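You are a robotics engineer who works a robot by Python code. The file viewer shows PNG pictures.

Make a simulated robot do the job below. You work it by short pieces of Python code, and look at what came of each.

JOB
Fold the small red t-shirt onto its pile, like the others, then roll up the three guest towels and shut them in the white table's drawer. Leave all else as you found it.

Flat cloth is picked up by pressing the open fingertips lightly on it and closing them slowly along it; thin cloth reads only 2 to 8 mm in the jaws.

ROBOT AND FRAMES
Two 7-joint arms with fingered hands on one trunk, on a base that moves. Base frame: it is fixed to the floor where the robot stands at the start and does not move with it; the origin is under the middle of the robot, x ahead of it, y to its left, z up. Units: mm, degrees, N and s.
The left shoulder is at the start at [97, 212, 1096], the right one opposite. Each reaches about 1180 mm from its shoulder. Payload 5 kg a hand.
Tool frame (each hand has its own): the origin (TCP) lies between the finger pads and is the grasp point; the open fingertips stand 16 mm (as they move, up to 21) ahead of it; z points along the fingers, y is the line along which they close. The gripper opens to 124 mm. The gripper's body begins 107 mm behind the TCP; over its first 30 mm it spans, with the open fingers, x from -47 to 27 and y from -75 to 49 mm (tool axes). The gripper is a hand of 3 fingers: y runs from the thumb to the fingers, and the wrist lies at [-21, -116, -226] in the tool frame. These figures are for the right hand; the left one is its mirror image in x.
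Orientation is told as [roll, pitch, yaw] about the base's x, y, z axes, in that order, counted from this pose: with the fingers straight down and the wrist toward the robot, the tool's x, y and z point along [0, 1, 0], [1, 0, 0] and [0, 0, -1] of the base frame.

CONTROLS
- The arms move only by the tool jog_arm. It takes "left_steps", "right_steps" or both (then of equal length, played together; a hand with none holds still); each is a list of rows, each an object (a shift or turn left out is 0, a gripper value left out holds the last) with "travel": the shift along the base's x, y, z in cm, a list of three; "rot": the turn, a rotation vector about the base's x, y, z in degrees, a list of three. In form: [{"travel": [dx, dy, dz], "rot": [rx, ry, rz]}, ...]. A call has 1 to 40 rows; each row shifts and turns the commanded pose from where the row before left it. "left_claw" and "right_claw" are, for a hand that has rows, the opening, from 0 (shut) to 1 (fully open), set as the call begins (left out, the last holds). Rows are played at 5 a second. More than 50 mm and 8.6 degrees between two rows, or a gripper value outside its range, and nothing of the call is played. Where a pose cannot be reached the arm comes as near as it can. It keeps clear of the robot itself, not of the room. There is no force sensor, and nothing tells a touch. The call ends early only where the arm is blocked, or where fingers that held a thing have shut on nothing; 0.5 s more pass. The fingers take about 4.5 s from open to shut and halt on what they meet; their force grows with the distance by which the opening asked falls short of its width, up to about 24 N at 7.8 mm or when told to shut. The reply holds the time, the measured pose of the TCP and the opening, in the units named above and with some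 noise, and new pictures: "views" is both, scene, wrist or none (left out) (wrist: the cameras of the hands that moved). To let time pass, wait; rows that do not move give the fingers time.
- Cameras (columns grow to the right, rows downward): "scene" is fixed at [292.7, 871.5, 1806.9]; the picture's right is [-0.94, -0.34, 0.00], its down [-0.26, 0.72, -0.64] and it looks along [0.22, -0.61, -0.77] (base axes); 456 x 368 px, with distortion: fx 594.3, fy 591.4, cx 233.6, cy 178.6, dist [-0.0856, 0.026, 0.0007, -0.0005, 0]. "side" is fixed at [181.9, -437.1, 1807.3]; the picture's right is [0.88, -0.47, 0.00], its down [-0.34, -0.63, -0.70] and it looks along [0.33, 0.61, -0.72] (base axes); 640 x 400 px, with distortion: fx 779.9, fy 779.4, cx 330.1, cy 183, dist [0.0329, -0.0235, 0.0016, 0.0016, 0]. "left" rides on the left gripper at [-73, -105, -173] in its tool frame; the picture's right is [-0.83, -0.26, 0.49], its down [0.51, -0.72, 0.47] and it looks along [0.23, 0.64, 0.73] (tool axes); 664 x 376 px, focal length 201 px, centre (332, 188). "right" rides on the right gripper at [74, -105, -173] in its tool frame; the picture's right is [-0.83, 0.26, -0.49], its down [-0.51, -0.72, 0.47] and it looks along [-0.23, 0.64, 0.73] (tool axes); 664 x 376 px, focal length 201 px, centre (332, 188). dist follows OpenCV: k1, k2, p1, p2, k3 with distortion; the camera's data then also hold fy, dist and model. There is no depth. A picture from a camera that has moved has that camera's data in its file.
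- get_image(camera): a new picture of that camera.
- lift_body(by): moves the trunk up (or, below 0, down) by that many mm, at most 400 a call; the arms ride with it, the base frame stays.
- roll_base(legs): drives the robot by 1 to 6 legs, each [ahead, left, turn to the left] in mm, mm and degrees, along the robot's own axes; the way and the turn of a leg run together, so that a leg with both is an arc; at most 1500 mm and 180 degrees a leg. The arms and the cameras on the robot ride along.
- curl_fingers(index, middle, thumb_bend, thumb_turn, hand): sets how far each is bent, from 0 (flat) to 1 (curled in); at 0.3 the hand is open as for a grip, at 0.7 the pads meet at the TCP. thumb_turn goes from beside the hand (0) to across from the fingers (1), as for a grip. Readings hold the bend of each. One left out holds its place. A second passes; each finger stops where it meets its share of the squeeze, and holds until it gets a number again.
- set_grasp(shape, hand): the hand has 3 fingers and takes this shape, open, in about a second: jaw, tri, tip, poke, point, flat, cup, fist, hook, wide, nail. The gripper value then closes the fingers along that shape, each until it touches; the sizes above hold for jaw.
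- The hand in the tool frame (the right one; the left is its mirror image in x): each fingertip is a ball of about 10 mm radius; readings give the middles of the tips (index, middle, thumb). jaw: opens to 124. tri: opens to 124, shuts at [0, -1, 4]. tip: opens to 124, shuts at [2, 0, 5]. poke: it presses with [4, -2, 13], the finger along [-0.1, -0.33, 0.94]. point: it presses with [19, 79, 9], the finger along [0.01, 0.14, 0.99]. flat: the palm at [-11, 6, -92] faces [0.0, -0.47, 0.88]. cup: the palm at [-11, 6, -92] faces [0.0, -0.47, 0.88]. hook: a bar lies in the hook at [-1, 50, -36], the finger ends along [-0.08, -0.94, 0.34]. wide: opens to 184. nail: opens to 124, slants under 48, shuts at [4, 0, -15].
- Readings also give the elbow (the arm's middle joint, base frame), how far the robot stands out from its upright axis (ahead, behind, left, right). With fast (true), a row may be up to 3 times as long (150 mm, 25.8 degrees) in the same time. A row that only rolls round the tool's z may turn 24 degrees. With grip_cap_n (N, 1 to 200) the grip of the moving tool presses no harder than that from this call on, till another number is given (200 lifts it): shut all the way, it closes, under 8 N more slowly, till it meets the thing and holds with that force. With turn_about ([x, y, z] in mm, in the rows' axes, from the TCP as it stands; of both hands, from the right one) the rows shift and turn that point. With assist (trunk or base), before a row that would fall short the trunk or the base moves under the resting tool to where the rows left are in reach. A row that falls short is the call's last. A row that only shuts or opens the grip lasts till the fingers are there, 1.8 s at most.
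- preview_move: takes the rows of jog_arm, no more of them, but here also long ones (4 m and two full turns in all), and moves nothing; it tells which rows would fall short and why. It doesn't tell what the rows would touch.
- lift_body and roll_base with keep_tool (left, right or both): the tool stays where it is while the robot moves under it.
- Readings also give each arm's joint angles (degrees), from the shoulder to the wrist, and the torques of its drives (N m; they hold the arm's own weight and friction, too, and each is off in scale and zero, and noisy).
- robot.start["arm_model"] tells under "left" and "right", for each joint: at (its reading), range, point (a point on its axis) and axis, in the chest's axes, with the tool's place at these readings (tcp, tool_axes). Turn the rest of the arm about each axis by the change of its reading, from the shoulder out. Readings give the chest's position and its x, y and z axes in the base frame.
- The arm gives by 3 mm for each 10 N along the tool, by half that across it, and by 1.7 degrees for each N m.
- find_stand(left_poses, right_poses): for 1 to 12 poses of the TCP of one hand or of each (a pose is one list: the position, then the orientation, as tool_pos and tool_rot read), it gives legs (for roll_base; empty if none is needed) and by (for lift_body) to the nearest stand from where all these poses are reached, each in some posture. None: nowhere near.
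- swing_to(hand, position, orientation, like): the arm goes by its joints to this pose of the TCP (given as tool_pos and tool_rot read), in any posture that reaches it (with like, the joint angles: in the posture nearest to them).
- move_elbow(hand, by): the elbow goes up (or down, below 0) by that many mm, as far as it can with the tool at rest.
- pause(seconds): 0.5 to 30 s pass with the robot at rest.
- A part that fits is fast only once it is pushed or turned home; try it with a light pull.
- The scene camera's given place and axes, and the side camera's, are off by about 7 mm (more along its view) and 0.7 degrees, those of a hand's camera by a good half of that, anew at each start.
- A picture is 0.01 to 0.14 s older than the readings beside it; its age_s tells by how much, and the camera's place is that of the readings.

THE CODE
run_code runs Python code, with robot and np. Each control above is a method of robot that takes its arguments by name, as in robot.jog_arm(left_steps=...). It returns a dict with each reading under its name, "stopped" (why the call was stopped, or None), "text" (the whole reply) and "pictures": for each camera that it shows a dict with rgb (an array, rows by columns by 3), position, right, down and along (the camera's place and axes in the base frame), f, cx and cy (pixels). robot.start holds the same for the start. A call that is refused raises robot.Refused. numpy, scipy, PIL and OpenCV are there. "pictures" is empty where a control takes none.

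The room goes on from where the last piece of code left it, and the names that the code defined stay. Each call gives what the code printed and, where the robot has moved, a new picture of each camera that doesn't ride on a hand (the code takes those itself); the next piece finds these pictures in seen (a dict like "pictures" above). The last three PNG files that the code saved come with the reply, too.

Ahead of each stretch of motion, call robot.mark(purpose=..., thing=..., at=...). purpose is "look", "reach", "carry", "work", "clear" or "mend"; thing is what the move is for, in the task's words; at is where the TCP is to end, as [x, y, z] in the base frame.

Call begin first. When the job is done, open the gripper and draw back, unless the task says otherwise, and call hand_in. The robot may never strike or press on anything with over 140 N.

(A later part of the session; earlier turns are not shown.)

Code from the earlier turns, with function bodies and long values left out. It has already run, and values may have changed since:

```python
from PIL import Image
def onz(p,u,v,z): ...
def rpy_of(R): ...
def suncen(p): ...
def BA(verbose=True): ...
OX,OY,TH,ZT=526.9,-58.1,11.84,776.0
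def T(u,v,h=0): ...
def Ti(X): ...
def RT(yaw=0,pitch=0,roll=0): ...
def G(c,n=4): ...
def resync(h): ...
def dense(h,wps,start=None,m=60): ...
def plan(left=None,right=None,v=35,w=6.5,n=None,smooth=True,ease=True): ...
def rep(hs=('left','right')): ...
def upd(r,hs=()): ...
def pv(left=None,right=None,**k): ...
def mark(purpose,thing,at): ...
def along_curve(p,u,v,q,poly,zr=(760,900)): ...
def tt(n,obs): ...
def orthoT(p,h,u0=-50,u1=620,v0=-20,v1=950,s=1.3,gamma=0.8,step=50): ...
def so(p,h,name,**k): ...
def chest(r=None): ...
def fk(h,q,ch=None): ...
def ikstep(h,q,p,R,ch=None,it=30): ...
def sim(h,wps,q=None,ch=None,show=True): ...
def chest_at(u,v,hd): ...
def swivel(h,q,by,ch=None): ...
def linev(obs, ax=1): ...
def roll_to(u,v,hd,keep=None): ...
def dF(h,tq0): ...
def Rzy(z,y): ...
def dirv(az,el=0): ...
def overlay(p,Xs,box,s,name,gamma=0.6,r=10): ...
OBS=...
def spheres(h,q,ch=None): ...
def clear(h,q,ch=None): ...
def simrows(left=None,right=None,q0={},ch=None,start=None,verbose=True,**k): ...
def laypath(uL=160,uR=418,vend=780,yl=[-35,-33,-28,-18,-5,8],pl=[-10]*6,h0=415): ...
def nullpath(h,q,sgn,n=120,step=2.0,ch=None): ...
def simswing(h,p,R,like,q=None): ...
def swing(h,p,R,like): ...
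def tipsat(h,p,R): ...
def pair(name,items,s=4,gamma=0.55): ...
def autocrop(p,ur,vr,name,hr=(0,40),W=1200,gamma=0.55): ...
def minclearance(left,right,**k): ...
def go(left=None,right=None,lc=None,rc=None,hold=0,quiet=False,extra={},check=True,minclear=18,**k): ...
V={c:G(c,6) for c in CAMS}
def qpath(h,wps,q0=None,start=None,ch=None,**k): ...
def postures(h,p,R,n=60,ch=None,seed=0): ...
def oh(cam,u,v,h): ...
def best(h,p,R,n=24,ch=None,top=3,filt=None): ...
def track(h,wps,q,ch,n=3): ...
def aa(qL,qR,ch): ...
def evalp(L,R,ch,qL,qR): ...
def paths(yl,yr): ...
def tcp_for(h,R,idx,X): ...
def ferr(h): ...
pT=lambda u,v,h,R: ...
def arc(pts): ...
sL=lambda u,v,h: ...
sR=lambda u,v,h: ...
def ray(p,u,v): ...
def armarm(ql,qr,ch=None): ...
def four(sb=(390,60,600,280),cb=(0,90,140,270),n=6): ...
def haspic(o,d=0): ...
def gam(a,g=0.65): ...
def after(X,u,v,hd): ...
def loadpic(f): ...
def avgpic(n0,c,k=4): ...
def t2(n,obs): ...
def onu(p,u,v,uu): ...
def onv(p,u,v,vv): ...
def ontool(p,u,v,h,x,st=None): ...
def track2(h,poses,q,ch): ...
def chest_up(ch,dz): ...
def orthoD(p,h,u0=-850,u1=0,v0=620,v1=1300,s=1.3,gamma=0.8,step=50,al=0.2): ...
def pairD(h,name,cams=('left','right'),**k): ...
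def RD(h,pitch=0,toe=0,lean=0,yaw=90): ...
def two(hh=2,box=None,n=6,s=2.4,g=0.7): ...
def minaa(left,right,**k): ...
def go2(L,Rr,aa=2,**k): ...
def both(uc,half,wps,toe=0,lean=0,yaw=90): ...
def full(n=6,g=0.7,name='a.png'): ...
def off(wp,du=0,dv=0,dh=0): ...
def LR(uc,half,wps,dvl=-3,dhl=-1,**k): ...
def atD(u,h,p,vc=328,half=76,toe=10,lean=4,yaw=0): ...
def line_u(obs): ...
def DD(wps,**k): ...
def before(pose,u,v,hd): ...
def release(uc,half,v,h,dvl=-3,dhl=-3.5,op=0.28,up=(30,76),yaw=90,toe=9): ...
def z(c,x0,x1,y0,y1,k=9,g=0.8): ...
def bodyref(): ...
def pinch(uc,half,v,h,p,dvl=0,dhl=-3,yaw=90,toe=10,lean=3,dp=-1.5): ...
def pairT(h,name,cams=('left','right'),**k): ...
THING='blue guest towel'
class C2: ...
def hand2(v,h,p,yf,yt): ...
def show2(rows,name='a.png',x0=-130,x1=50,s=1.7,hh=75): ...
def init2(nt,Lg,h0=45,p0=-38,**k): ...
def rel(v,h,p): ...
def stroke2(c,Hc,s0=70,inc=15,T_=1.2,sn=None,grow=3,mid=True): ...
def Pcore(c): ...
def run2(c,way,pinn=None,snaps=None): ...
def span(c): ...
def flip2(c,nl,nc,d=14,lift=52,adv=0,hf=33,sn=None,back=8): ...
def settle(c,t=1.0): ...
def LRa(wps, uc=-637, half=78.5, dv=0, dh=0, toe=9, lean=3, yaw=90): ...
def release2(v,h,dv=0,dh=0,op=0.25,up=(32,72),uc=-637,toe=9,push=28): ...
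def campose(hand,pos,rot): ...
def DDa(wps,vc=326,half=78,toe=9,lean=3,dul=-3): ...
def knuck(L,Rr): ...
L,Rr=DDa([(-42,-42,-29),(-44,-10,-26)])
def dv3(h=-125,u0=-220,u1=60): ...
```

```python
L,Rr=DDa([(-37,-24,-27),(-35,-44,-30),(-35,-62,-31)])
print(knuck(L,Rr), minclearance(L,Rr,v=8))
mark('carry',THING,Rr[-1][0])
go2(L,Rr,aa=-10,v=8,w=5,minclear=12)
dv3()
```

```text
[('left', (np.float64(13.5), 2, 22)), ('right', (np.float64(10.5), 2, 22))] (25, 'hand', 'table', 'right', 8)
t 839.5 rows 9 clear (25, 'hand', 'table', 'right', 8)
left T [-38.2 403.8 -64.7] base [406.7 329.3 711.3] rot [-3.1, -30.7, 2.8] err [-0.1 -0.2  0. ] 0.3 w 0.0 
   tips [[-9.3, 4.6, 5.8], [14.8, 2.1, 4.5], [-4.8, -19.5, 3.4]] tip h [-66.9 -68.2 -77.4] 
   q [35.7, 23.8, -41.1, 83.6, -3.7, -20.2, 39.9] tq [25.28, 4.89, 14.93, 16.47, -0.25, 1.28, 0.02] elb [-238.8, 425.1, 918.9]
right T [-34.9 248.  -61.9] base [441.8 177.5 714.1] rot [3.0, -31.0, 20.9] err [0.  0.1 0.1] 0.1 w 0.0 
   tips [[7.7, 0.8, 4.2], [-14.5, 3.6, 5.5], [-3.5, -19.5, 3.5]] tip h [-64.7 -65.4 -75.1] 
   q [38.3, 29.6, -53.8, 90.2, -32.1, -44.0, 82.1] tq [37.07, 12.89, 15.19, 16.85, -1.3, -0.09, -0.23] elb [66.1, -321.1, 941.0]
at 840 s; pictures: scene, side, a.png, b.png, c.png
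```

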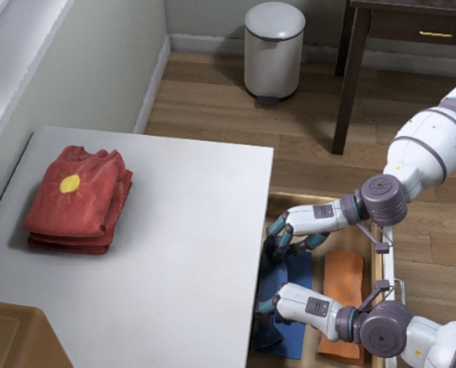

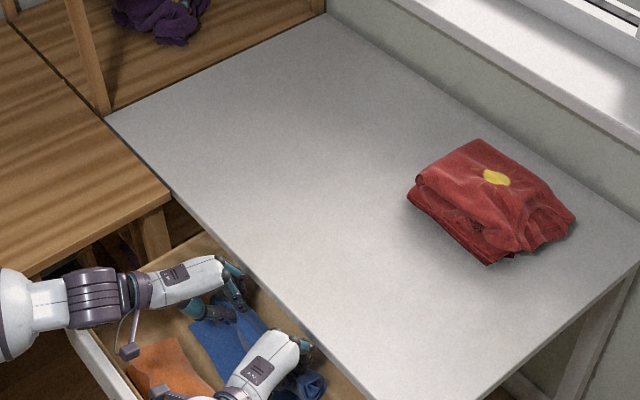

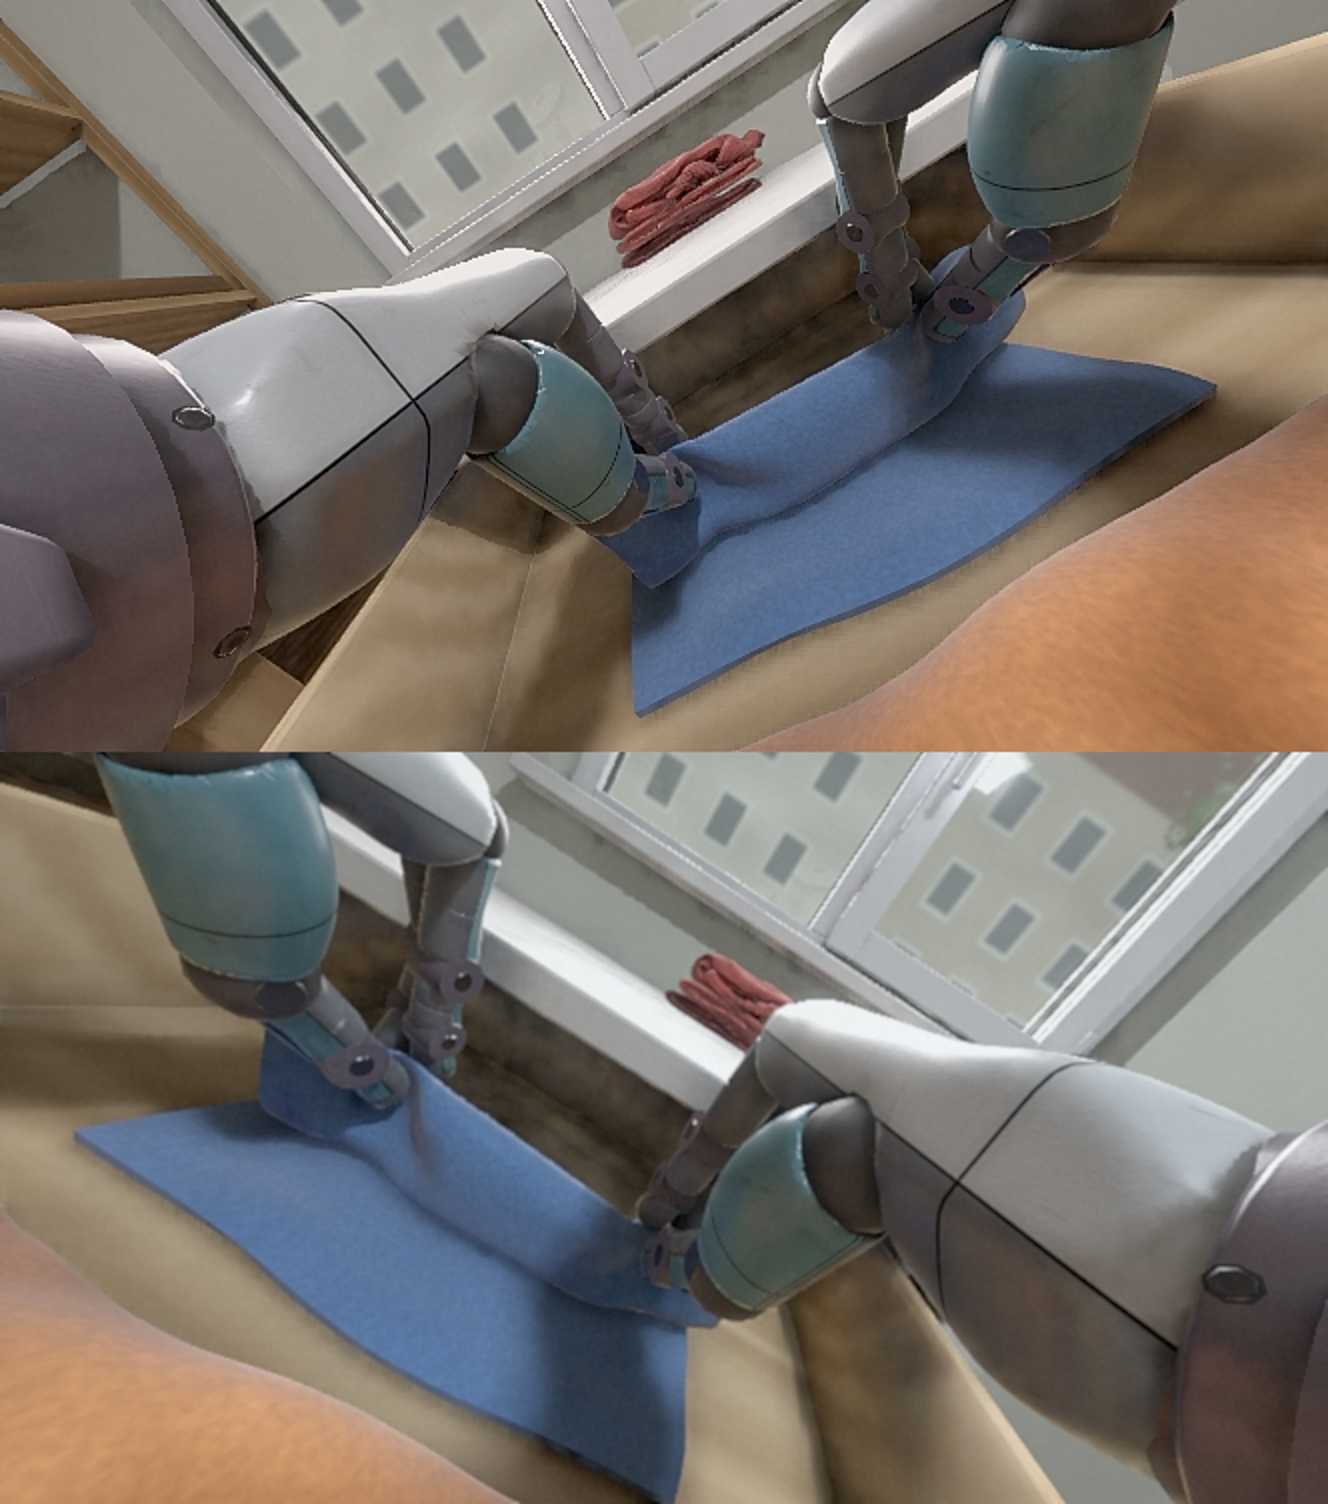

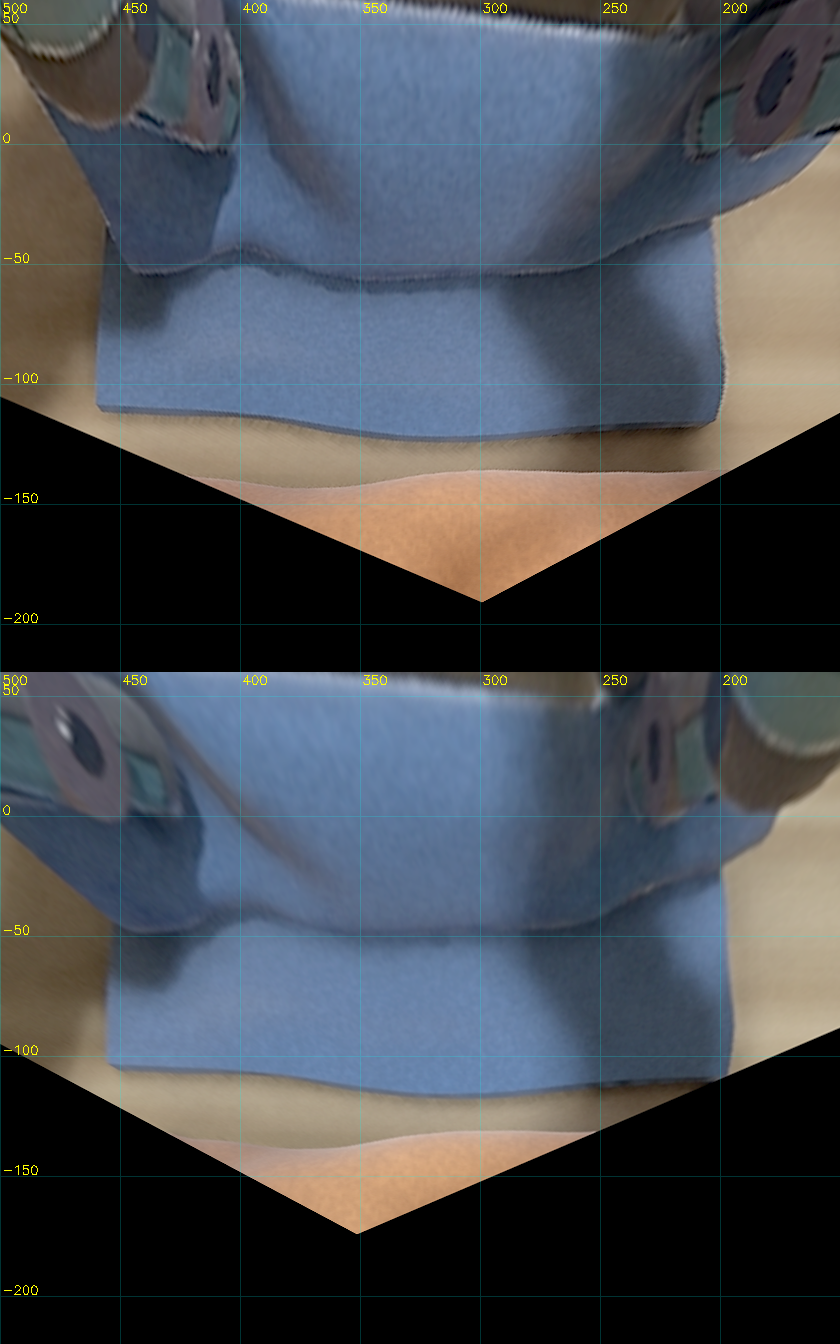

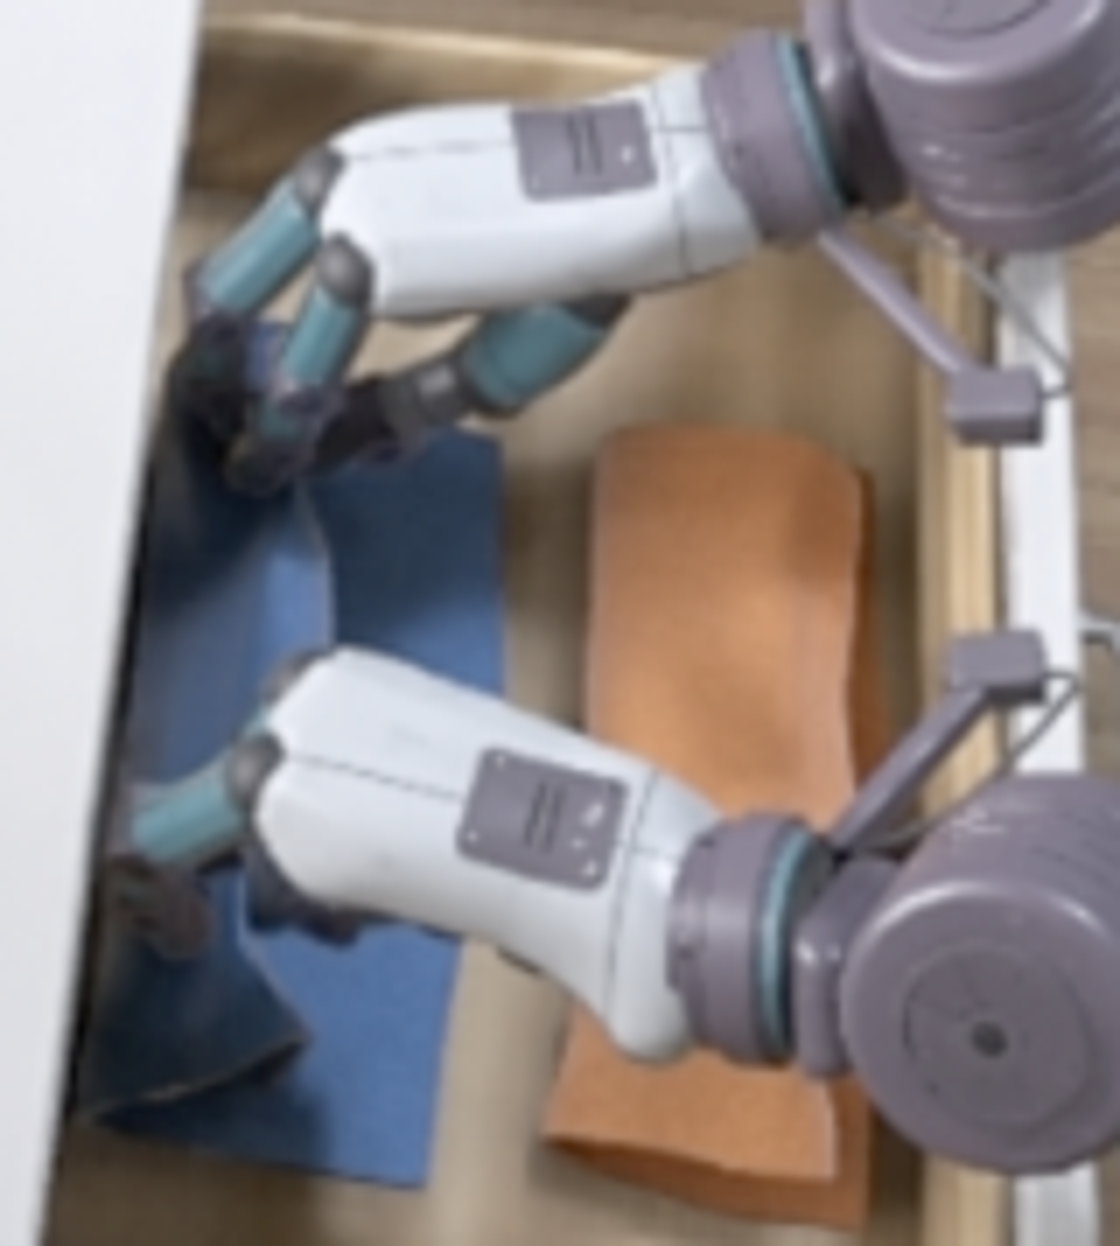

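```python
def sc(x,y,h): 
    return Ti(onz(V['scene'],[240+x/7-0.43,190+y/7-0.43],ZT+h)).round(0)
try:
    for nm,x,y,h in [('belly',80,1118,-115),('tail',422,1187,-130),('Bnear',310,1045,-100),('orange far',545,1138,-118),('orange near',833,1175,-112),('orange tail',868,1225,-130)]:
        print(nm,sc(x,y,h))
except Exception as e: print(e)
z('side',240,360,320,400,9)
```

```text
onz() missing 1 required positional argument: 'z'
at 840 s; pictures: none, as the robot has not moved
```

```python
def sc(x,y,h): 
    return Ti(onz(V['scene'],240+x/7-0.43,190+y/7-0.43,ZT+h)).round(0)
for nm,x,y,h in [('belly',80,1118,-115),('belly mid',125,700,-115),('belly r',165,400,-115),('tail',422,1187,-130),('tail r',498,440,-130),('Bnear',310,1045,-100),('Bnear mid',330,620,-112),('orange far',545,1138,-118),('orange near',833,1175,-112),('orange tail',868,1225,-130)]:
    print(nm,sc(x,y,h))
Image.fromarray(gam(V['side']['rgb'][320:400,250:370],0.6)).resize((1080,720),Image.BICUBIC).save('a.png')
```

```text
belly [  -5.  459. -115.]
belly mid [  -2.  320. -115.]
belly r [  -2.  207. -115.]
tail [-106.  461. -130.]
tail r [-113.  198. -130.]
Bnear [ -69.  435. -100.]
Bnear mid [ -63.  285. -112.]
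orange far [-140.  446. -118.]
orange near [-223.  449. -112.]
orange tail [-236.  456. -130.]
at 840 s; pictures: a.png
```

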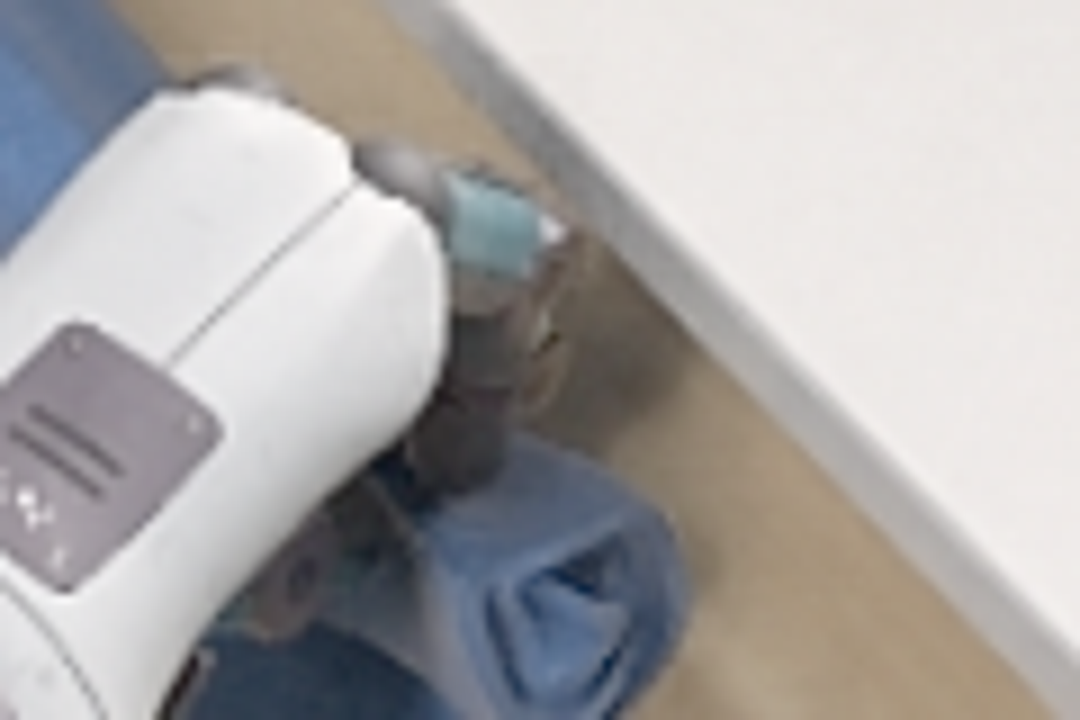

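```python
L,Rr=DDa([(-46,-64,-31),(-60,-68,-31),(-75,-76,-29),(-85,-86,-27),(-89,-93,-25)])
print(knuck(L,Rr), minclearance(L,Rr,v=8))
mark('work',THING,Rr[-1][0])
go2(L,Rr,aa=-10,v=8,w=5,minclear=12)
dv3()
Image.fromarray(np.vstack([np.array(Image.open('c.png').resize((1080,1200))),np.array(Image.fromarray(gam(V['side']['rgb'][320:400,230:350],0.6)).resize((1080,720),Image.BICUBIC))])).save('c.png')
```

```text
[('left', (np.float64(24.1), 0, 34)), ('right', (np.float64(21.1), 0, 34))] (16, 'wrist', 'dfront', 'left', 9)
t 842.1 rows 10 clear (16, 'wrist', 'dfront', 'left', 9)
left T [-92.  402.9 -94.2] base [354.2 317.4 681.8] rot [-3.2, -25.4, 3.1] err [ 0.2 -1.   1.5] 0.5 w 0.0 
   tips [[-9.3, 4.6, 5.8], [14.8, 2.1, 4.5], [-4.7, -20.4, 3.9]] tip h [ -97.   -98.1 -106.2] 
   q [32.5, 26.6, -42.8, 88.1, -2.5, -25.1, 40.7] tq [20.94, 6.74, 12.11, 14.03, -0.05, 0.38, 0.04] elb [-272.1, 435.0, 919.2]
right T [-89.6 248.5 -91.5] base [388.2 166.7 684.5] rot [3.1, -25.1, 20.9] err [-0.7  0.3  1.5] 0.2 w 0.0 
   tips [[7.8, -0.5, 3.9], [-14.5, 3.6, 5.5], [-3.9, -21.1, 3.5]] tip h [ -94.9  -95.7 -103.8] 
   q [36.0, 30.9, -56.0, 93.8, -27.0, -47.9, 79.9] tq [30.04, 14.23, 12.55, 14.51, -0.64, -0.31, -0.35] elb [53.0, -336.1, 939.2]
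at 842 s; pictures: scene, side, a.png, b.png, c.png
```

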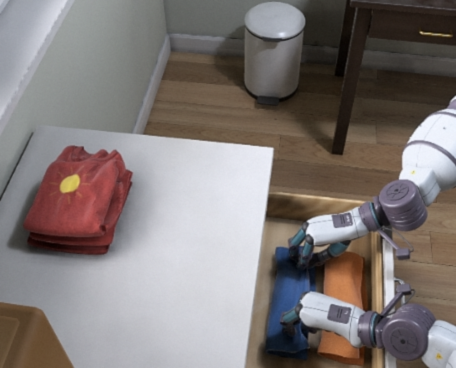

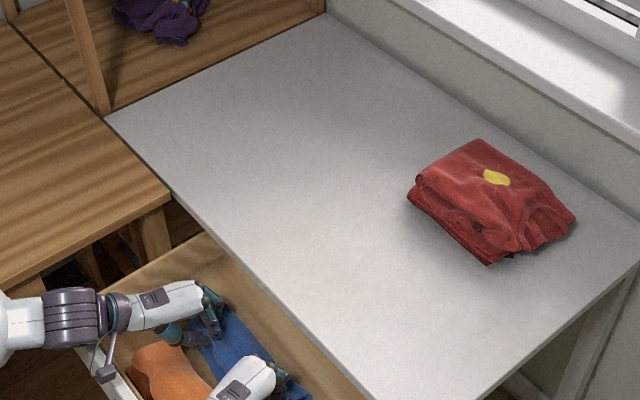

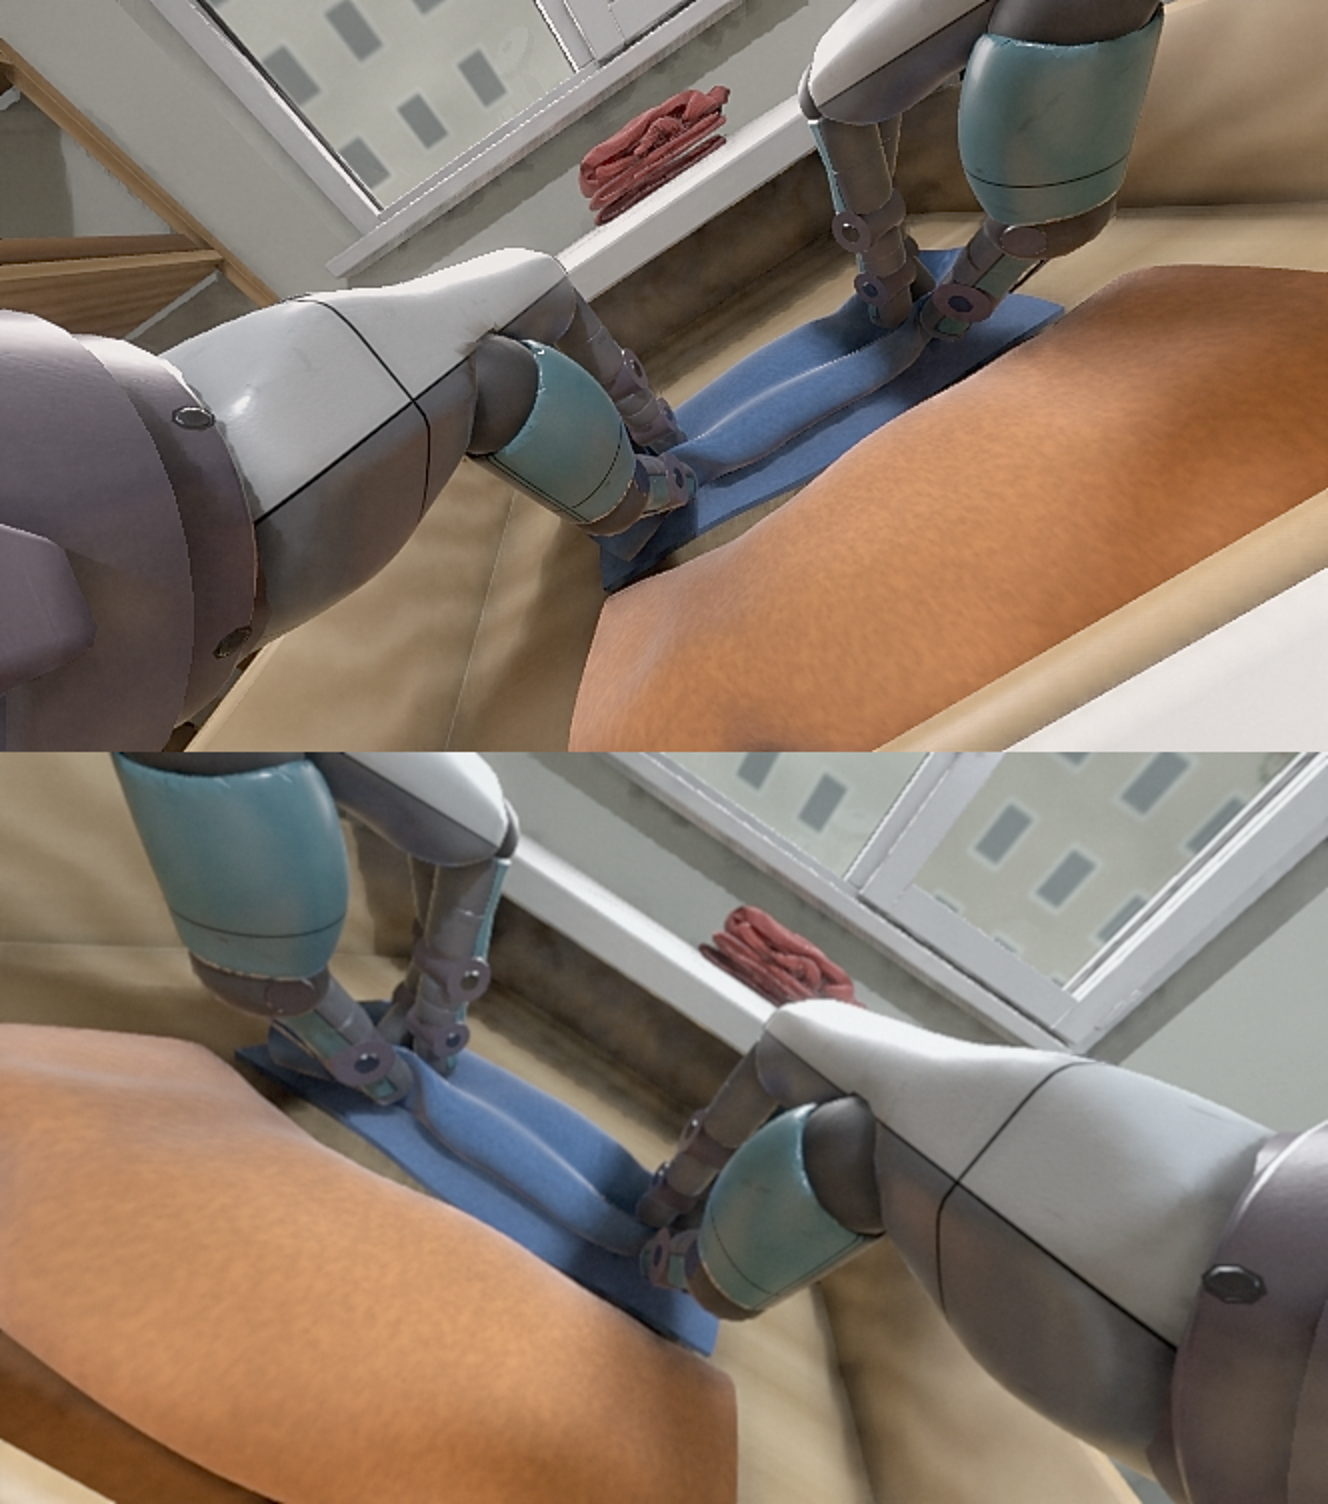

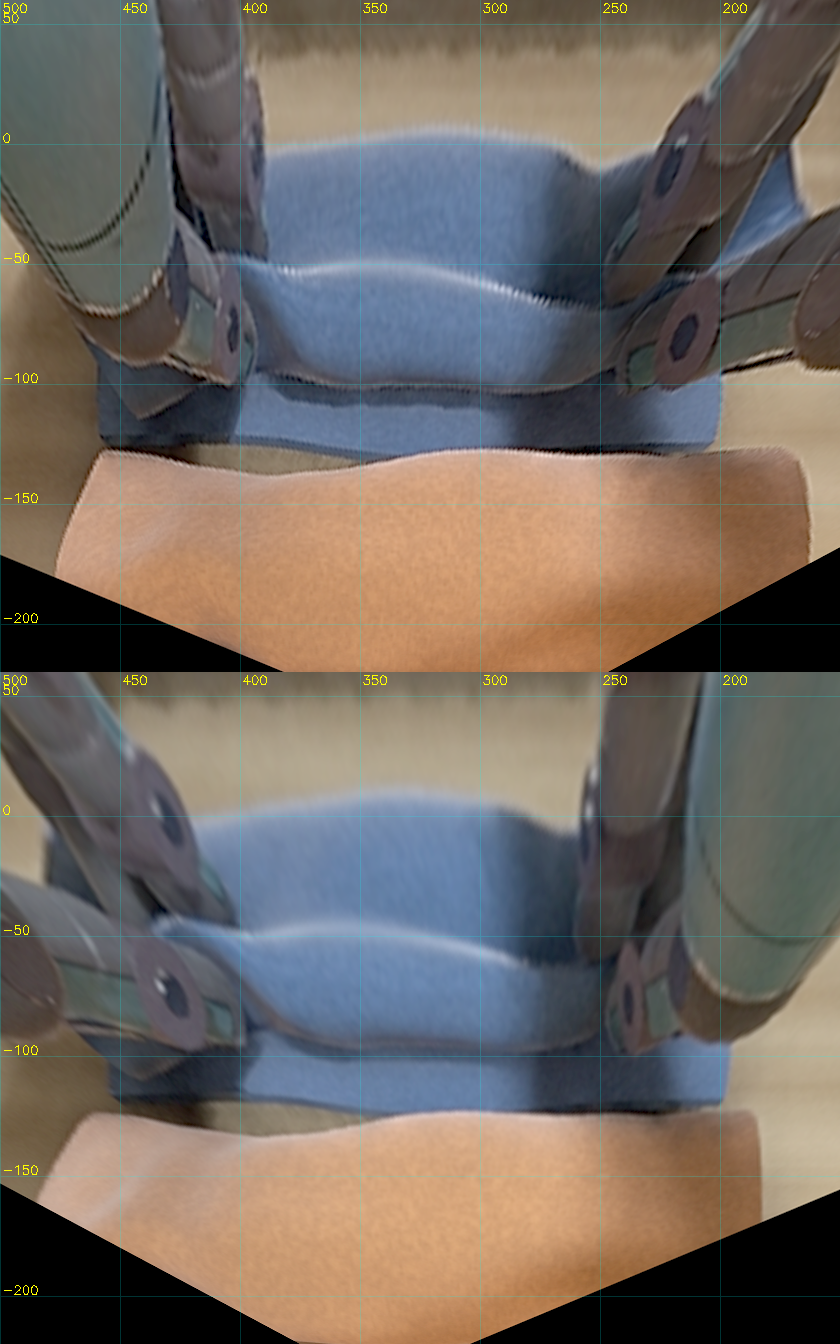

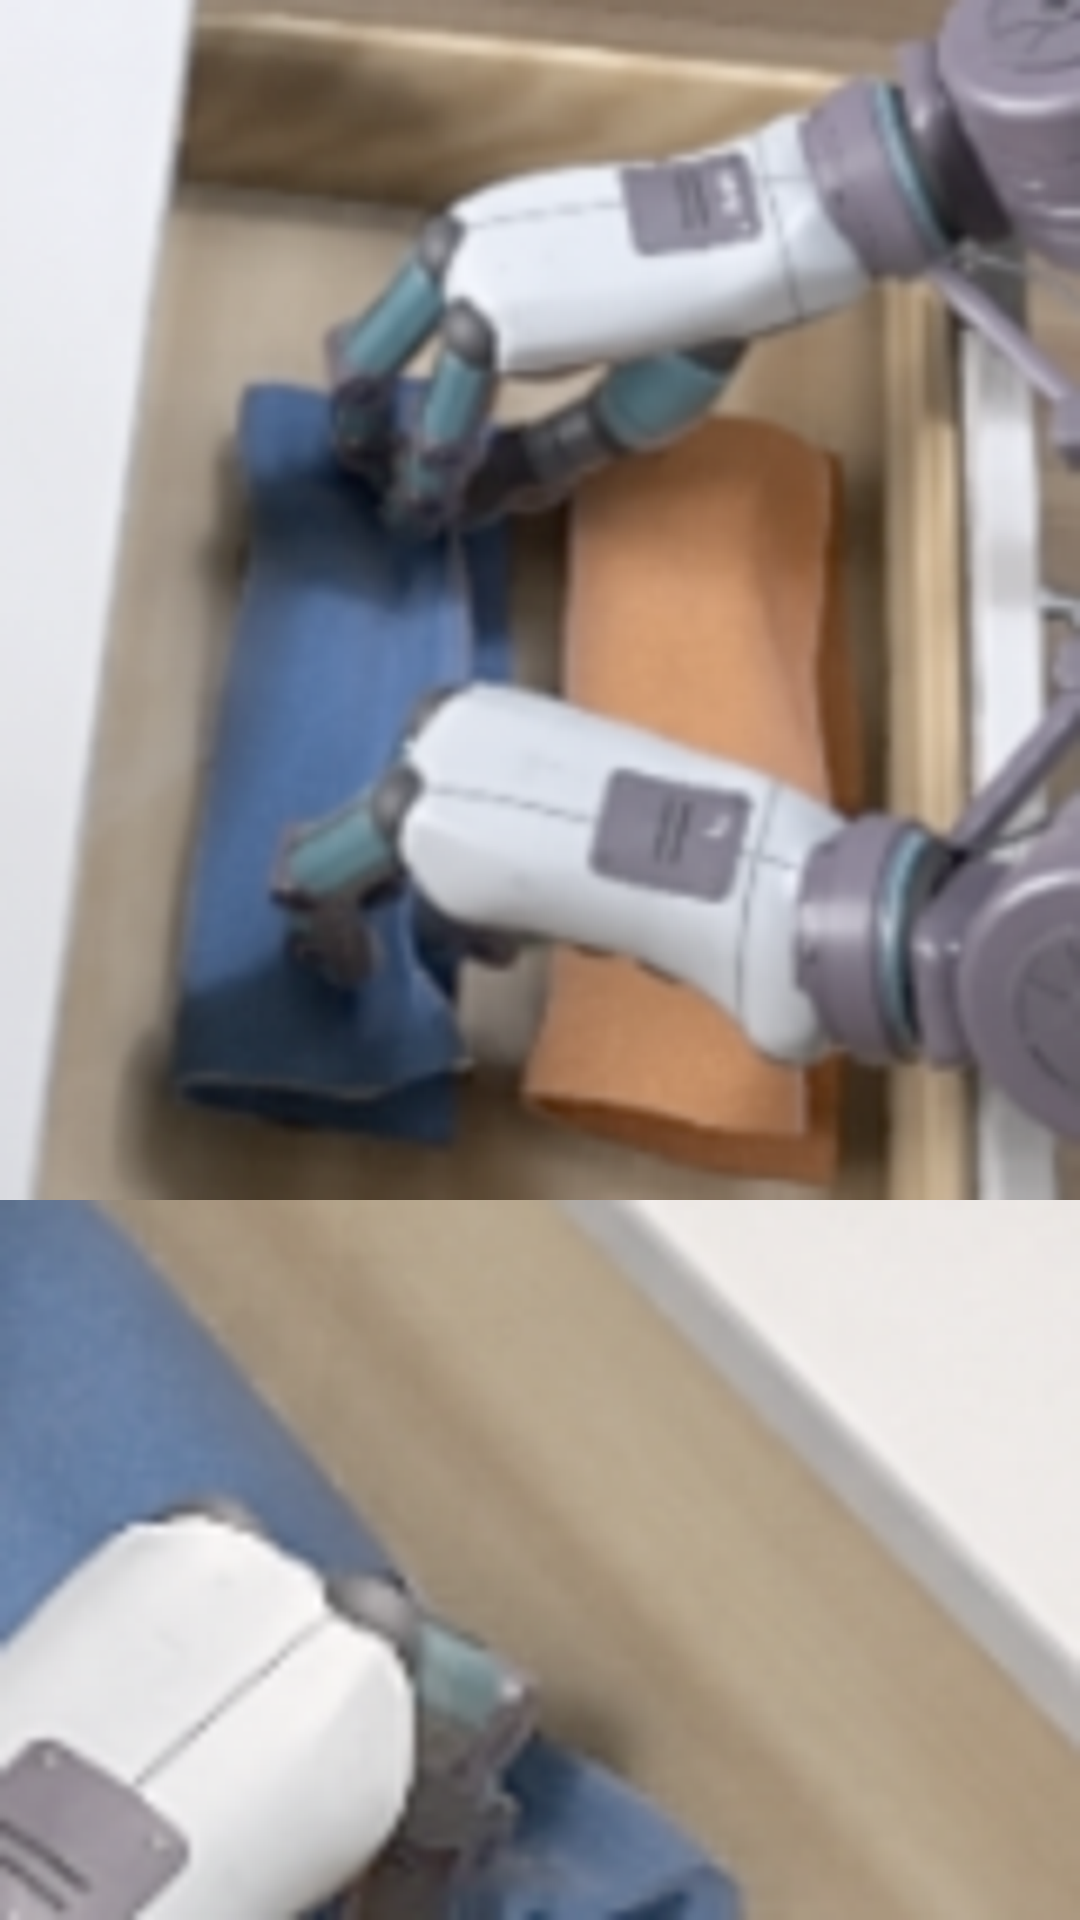

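```python
wps=[(-93,-93,-20),(-98,-93,-14),(-103,-92.5,-8),(-108,-92,-4),(-111,-91,-1),(-113,-89,0)]
L,Rr=DDa(wps)
print(minclearance(L,Rr,n=6,ease=False))
mark('clear',THING,Rr[-1][0])
go2(L,Rr,aa=-10,n=6,ease=False,lc=0.23,rc=0.23,quiet=True,v=9,w=8,minclear=12)
L,Rr=DDa([(-117,-70,3),(-150,-48,6)])
print(minclearance(L,Rr,v=13))
mark('reach','orange guest towel',Rr[-1][0])
go2(L,Rr,aa=-10,v=13,minclear=12)
dv3(-115,u0=-270,u1=20)
```

```text
(30, 'wrist', 'dfront', 'left', 0)
(50, 'hand', 'table', 'right', 0)
t 845.9 rows 7 clear (50, 'hand', 'table', 'right', 0)
left T [-153.   404.1  -50.4] base [294.2 306.  725.6] rot [-3.0, 5.8, 3.0] err [-0.1  0.1  0.3] 0.3 w 28.8 
   tips [[-8.3, 24.5, 4.4], [15.7, 24.6, 3.0], [-0.5, -25.4, 4.8]] tip h [-56.8 -56.7 -52.6] 
   q [47.4, 32.8, -54.5, 96.6, 29.2, -61.8, 33.8] tq [27.73, 4.52, 18.22, 13.9, 0.08, 0.95, 0.05] elb [-207.8, 506.0, 986.0]
right T [-150.3  247.6  -47.5] base [329.  153.4 728.5] rot [3.1, 5.8, 21.0] err [-0.2 -0.4  0.5] 0.3 w 27.6 
   tips [[9.3, 23.8, 4.8], [-15.8, 24.3, 5.5], [0.1, -24.8, 4.9]] tip h [-54.2 -56.3 -49.9] 
   q [47.3, 34.3, -59.0, 102.1, 18.4, -70.5, 60.5] tq [42.25, 11.27, 17.77, 15.66, -0.59, 0.62, -0.2] elb [123.1, -334.1, 988.8]
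at 846 s; pictures: scene, side, a.png, b.png, c.png
```

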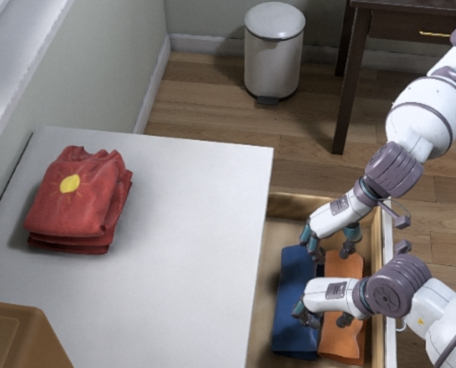

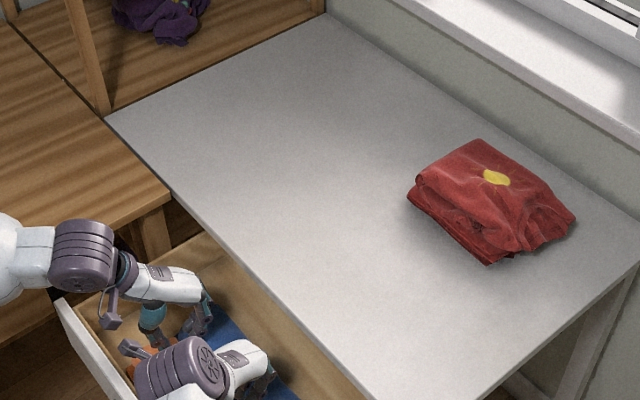

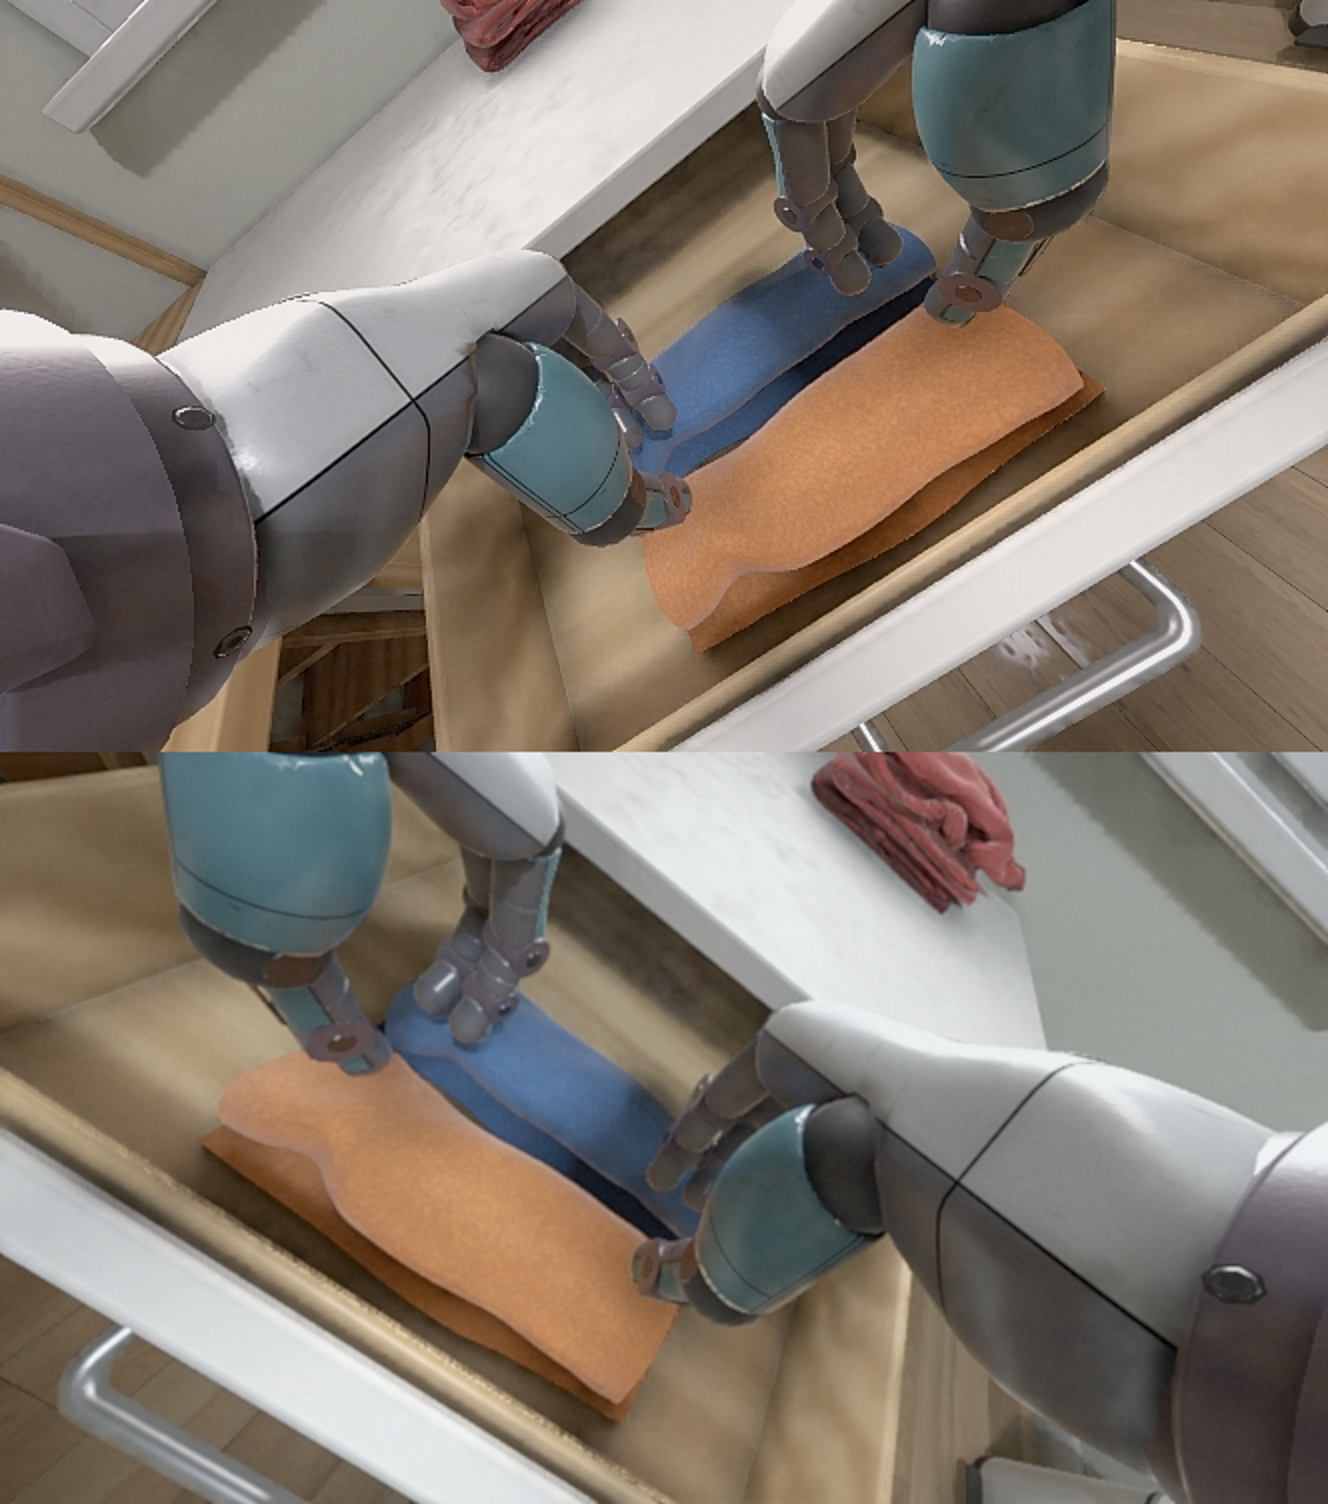

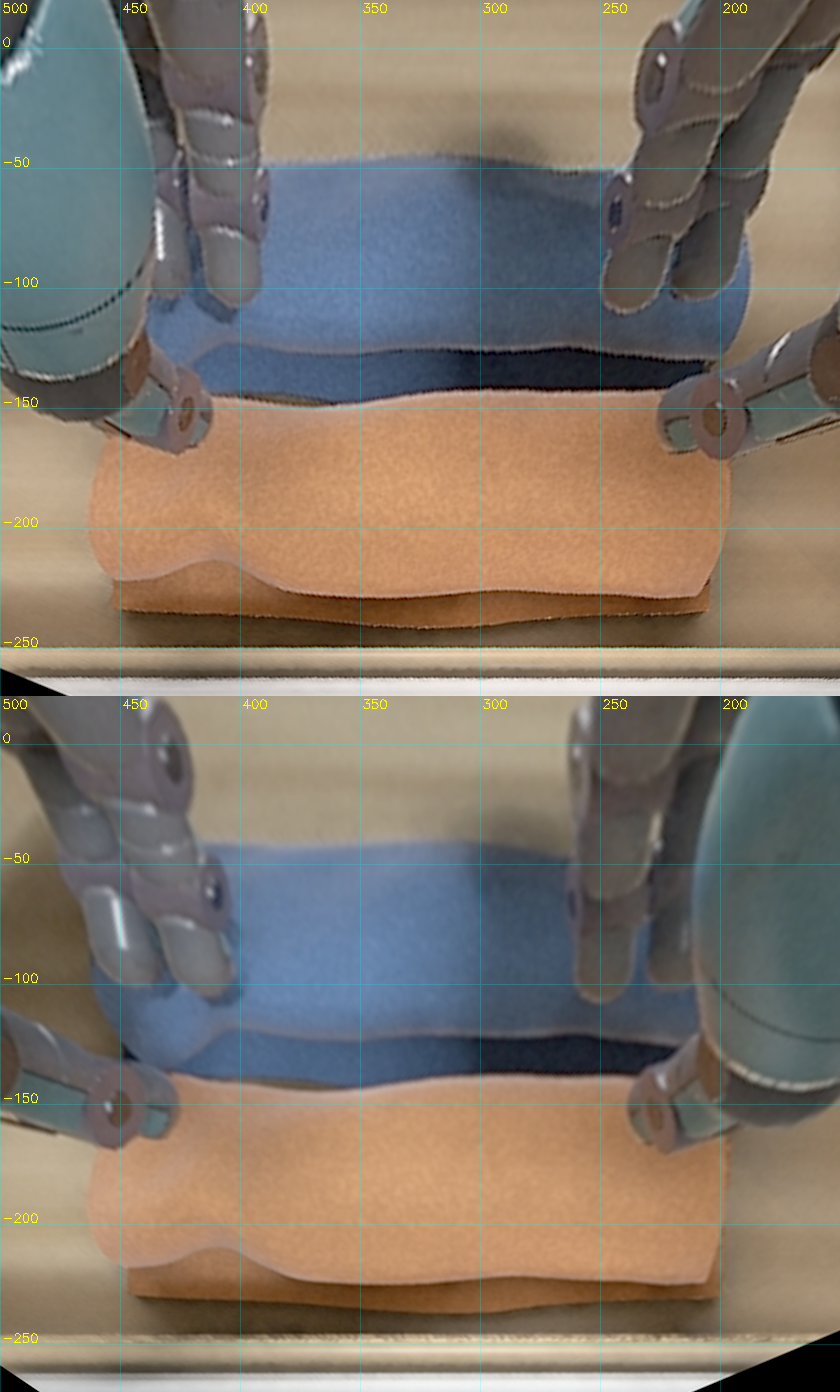

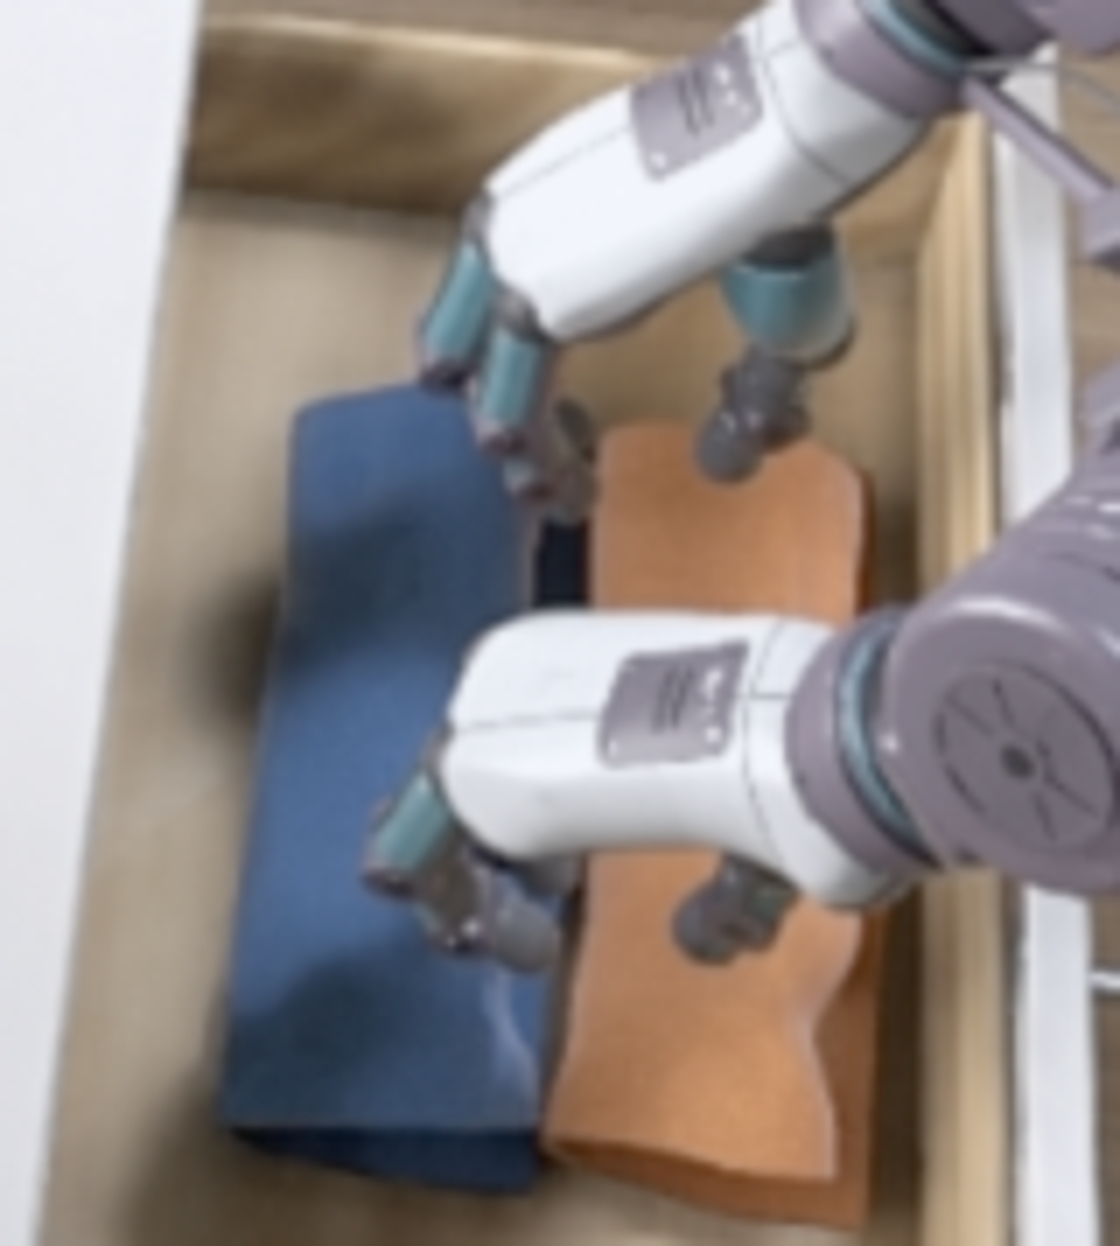

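```python
THING='orange guest towel'
L,Rr=DDa([(-182,-62,6),(-192,-85,5),(-193,-102,4)],half=76,dul=0)
print(minclearance(L,Rr,v=10),minaa(L,Rr,v=10))
mark('reach',THING,Rr[-1][0])
go2(L,Rr,aa=-10,v=10,lc=0.1,rc=0.1,minclear=12)
dv3(-115,u0=-270,u1=20)
```

```text
(35, 'hand', 'dfront', 'left', 9) (-3, 'cam', 'cam')
t 848.4 rows 10 clear (35, 'hand', 'dfront', 'left', 9)
left T [-192.3  401.6 -100.3] base [256.3 295.5 675.7] rot [-3.0, 3.7, 3.1] err [ 0.8 -0.2  4.4] 0.4 w 12.1 
   tips [[-7.3, 14.4, 5.5], [14.8, 14.8, 3.6], [0.8, -17.1, 3.8]] tip h [-106.3 -105.6 -103. ] 
   q [41.7, 34.2, -55.5, 97.4, 23.2, -55.9, 36.7] tq [18.65, 6.0, 10.53, 10.77, 0.28, 0.12, 0.04] elb [-246.8, 500.0, 969.0]
right T [-192.7  250.5  -97.2] base [286.9 147.5 678.8] rot [3.1, 3.5, 21.1] err [0.2 0.5 4.8] 0.6 w 13.3 
   tips [[9.0, 14.6, 5.7], [-14.9, 15.4, 3.6], [0.0, -16.8, 3.3]] tip h [-103.3 -102.5  -99.5] 
   q [42.0, 34.1, -61.2, 102.4, 10.1, -66.7, 64.9] tq [24.65, 14.21, 9.89, 11.67, 0.17, -0.47, -0.46] elb [92.0, -345.0, 968.1]
at 849 s; pictures: scene, side, a.png, b.png, c.png
```

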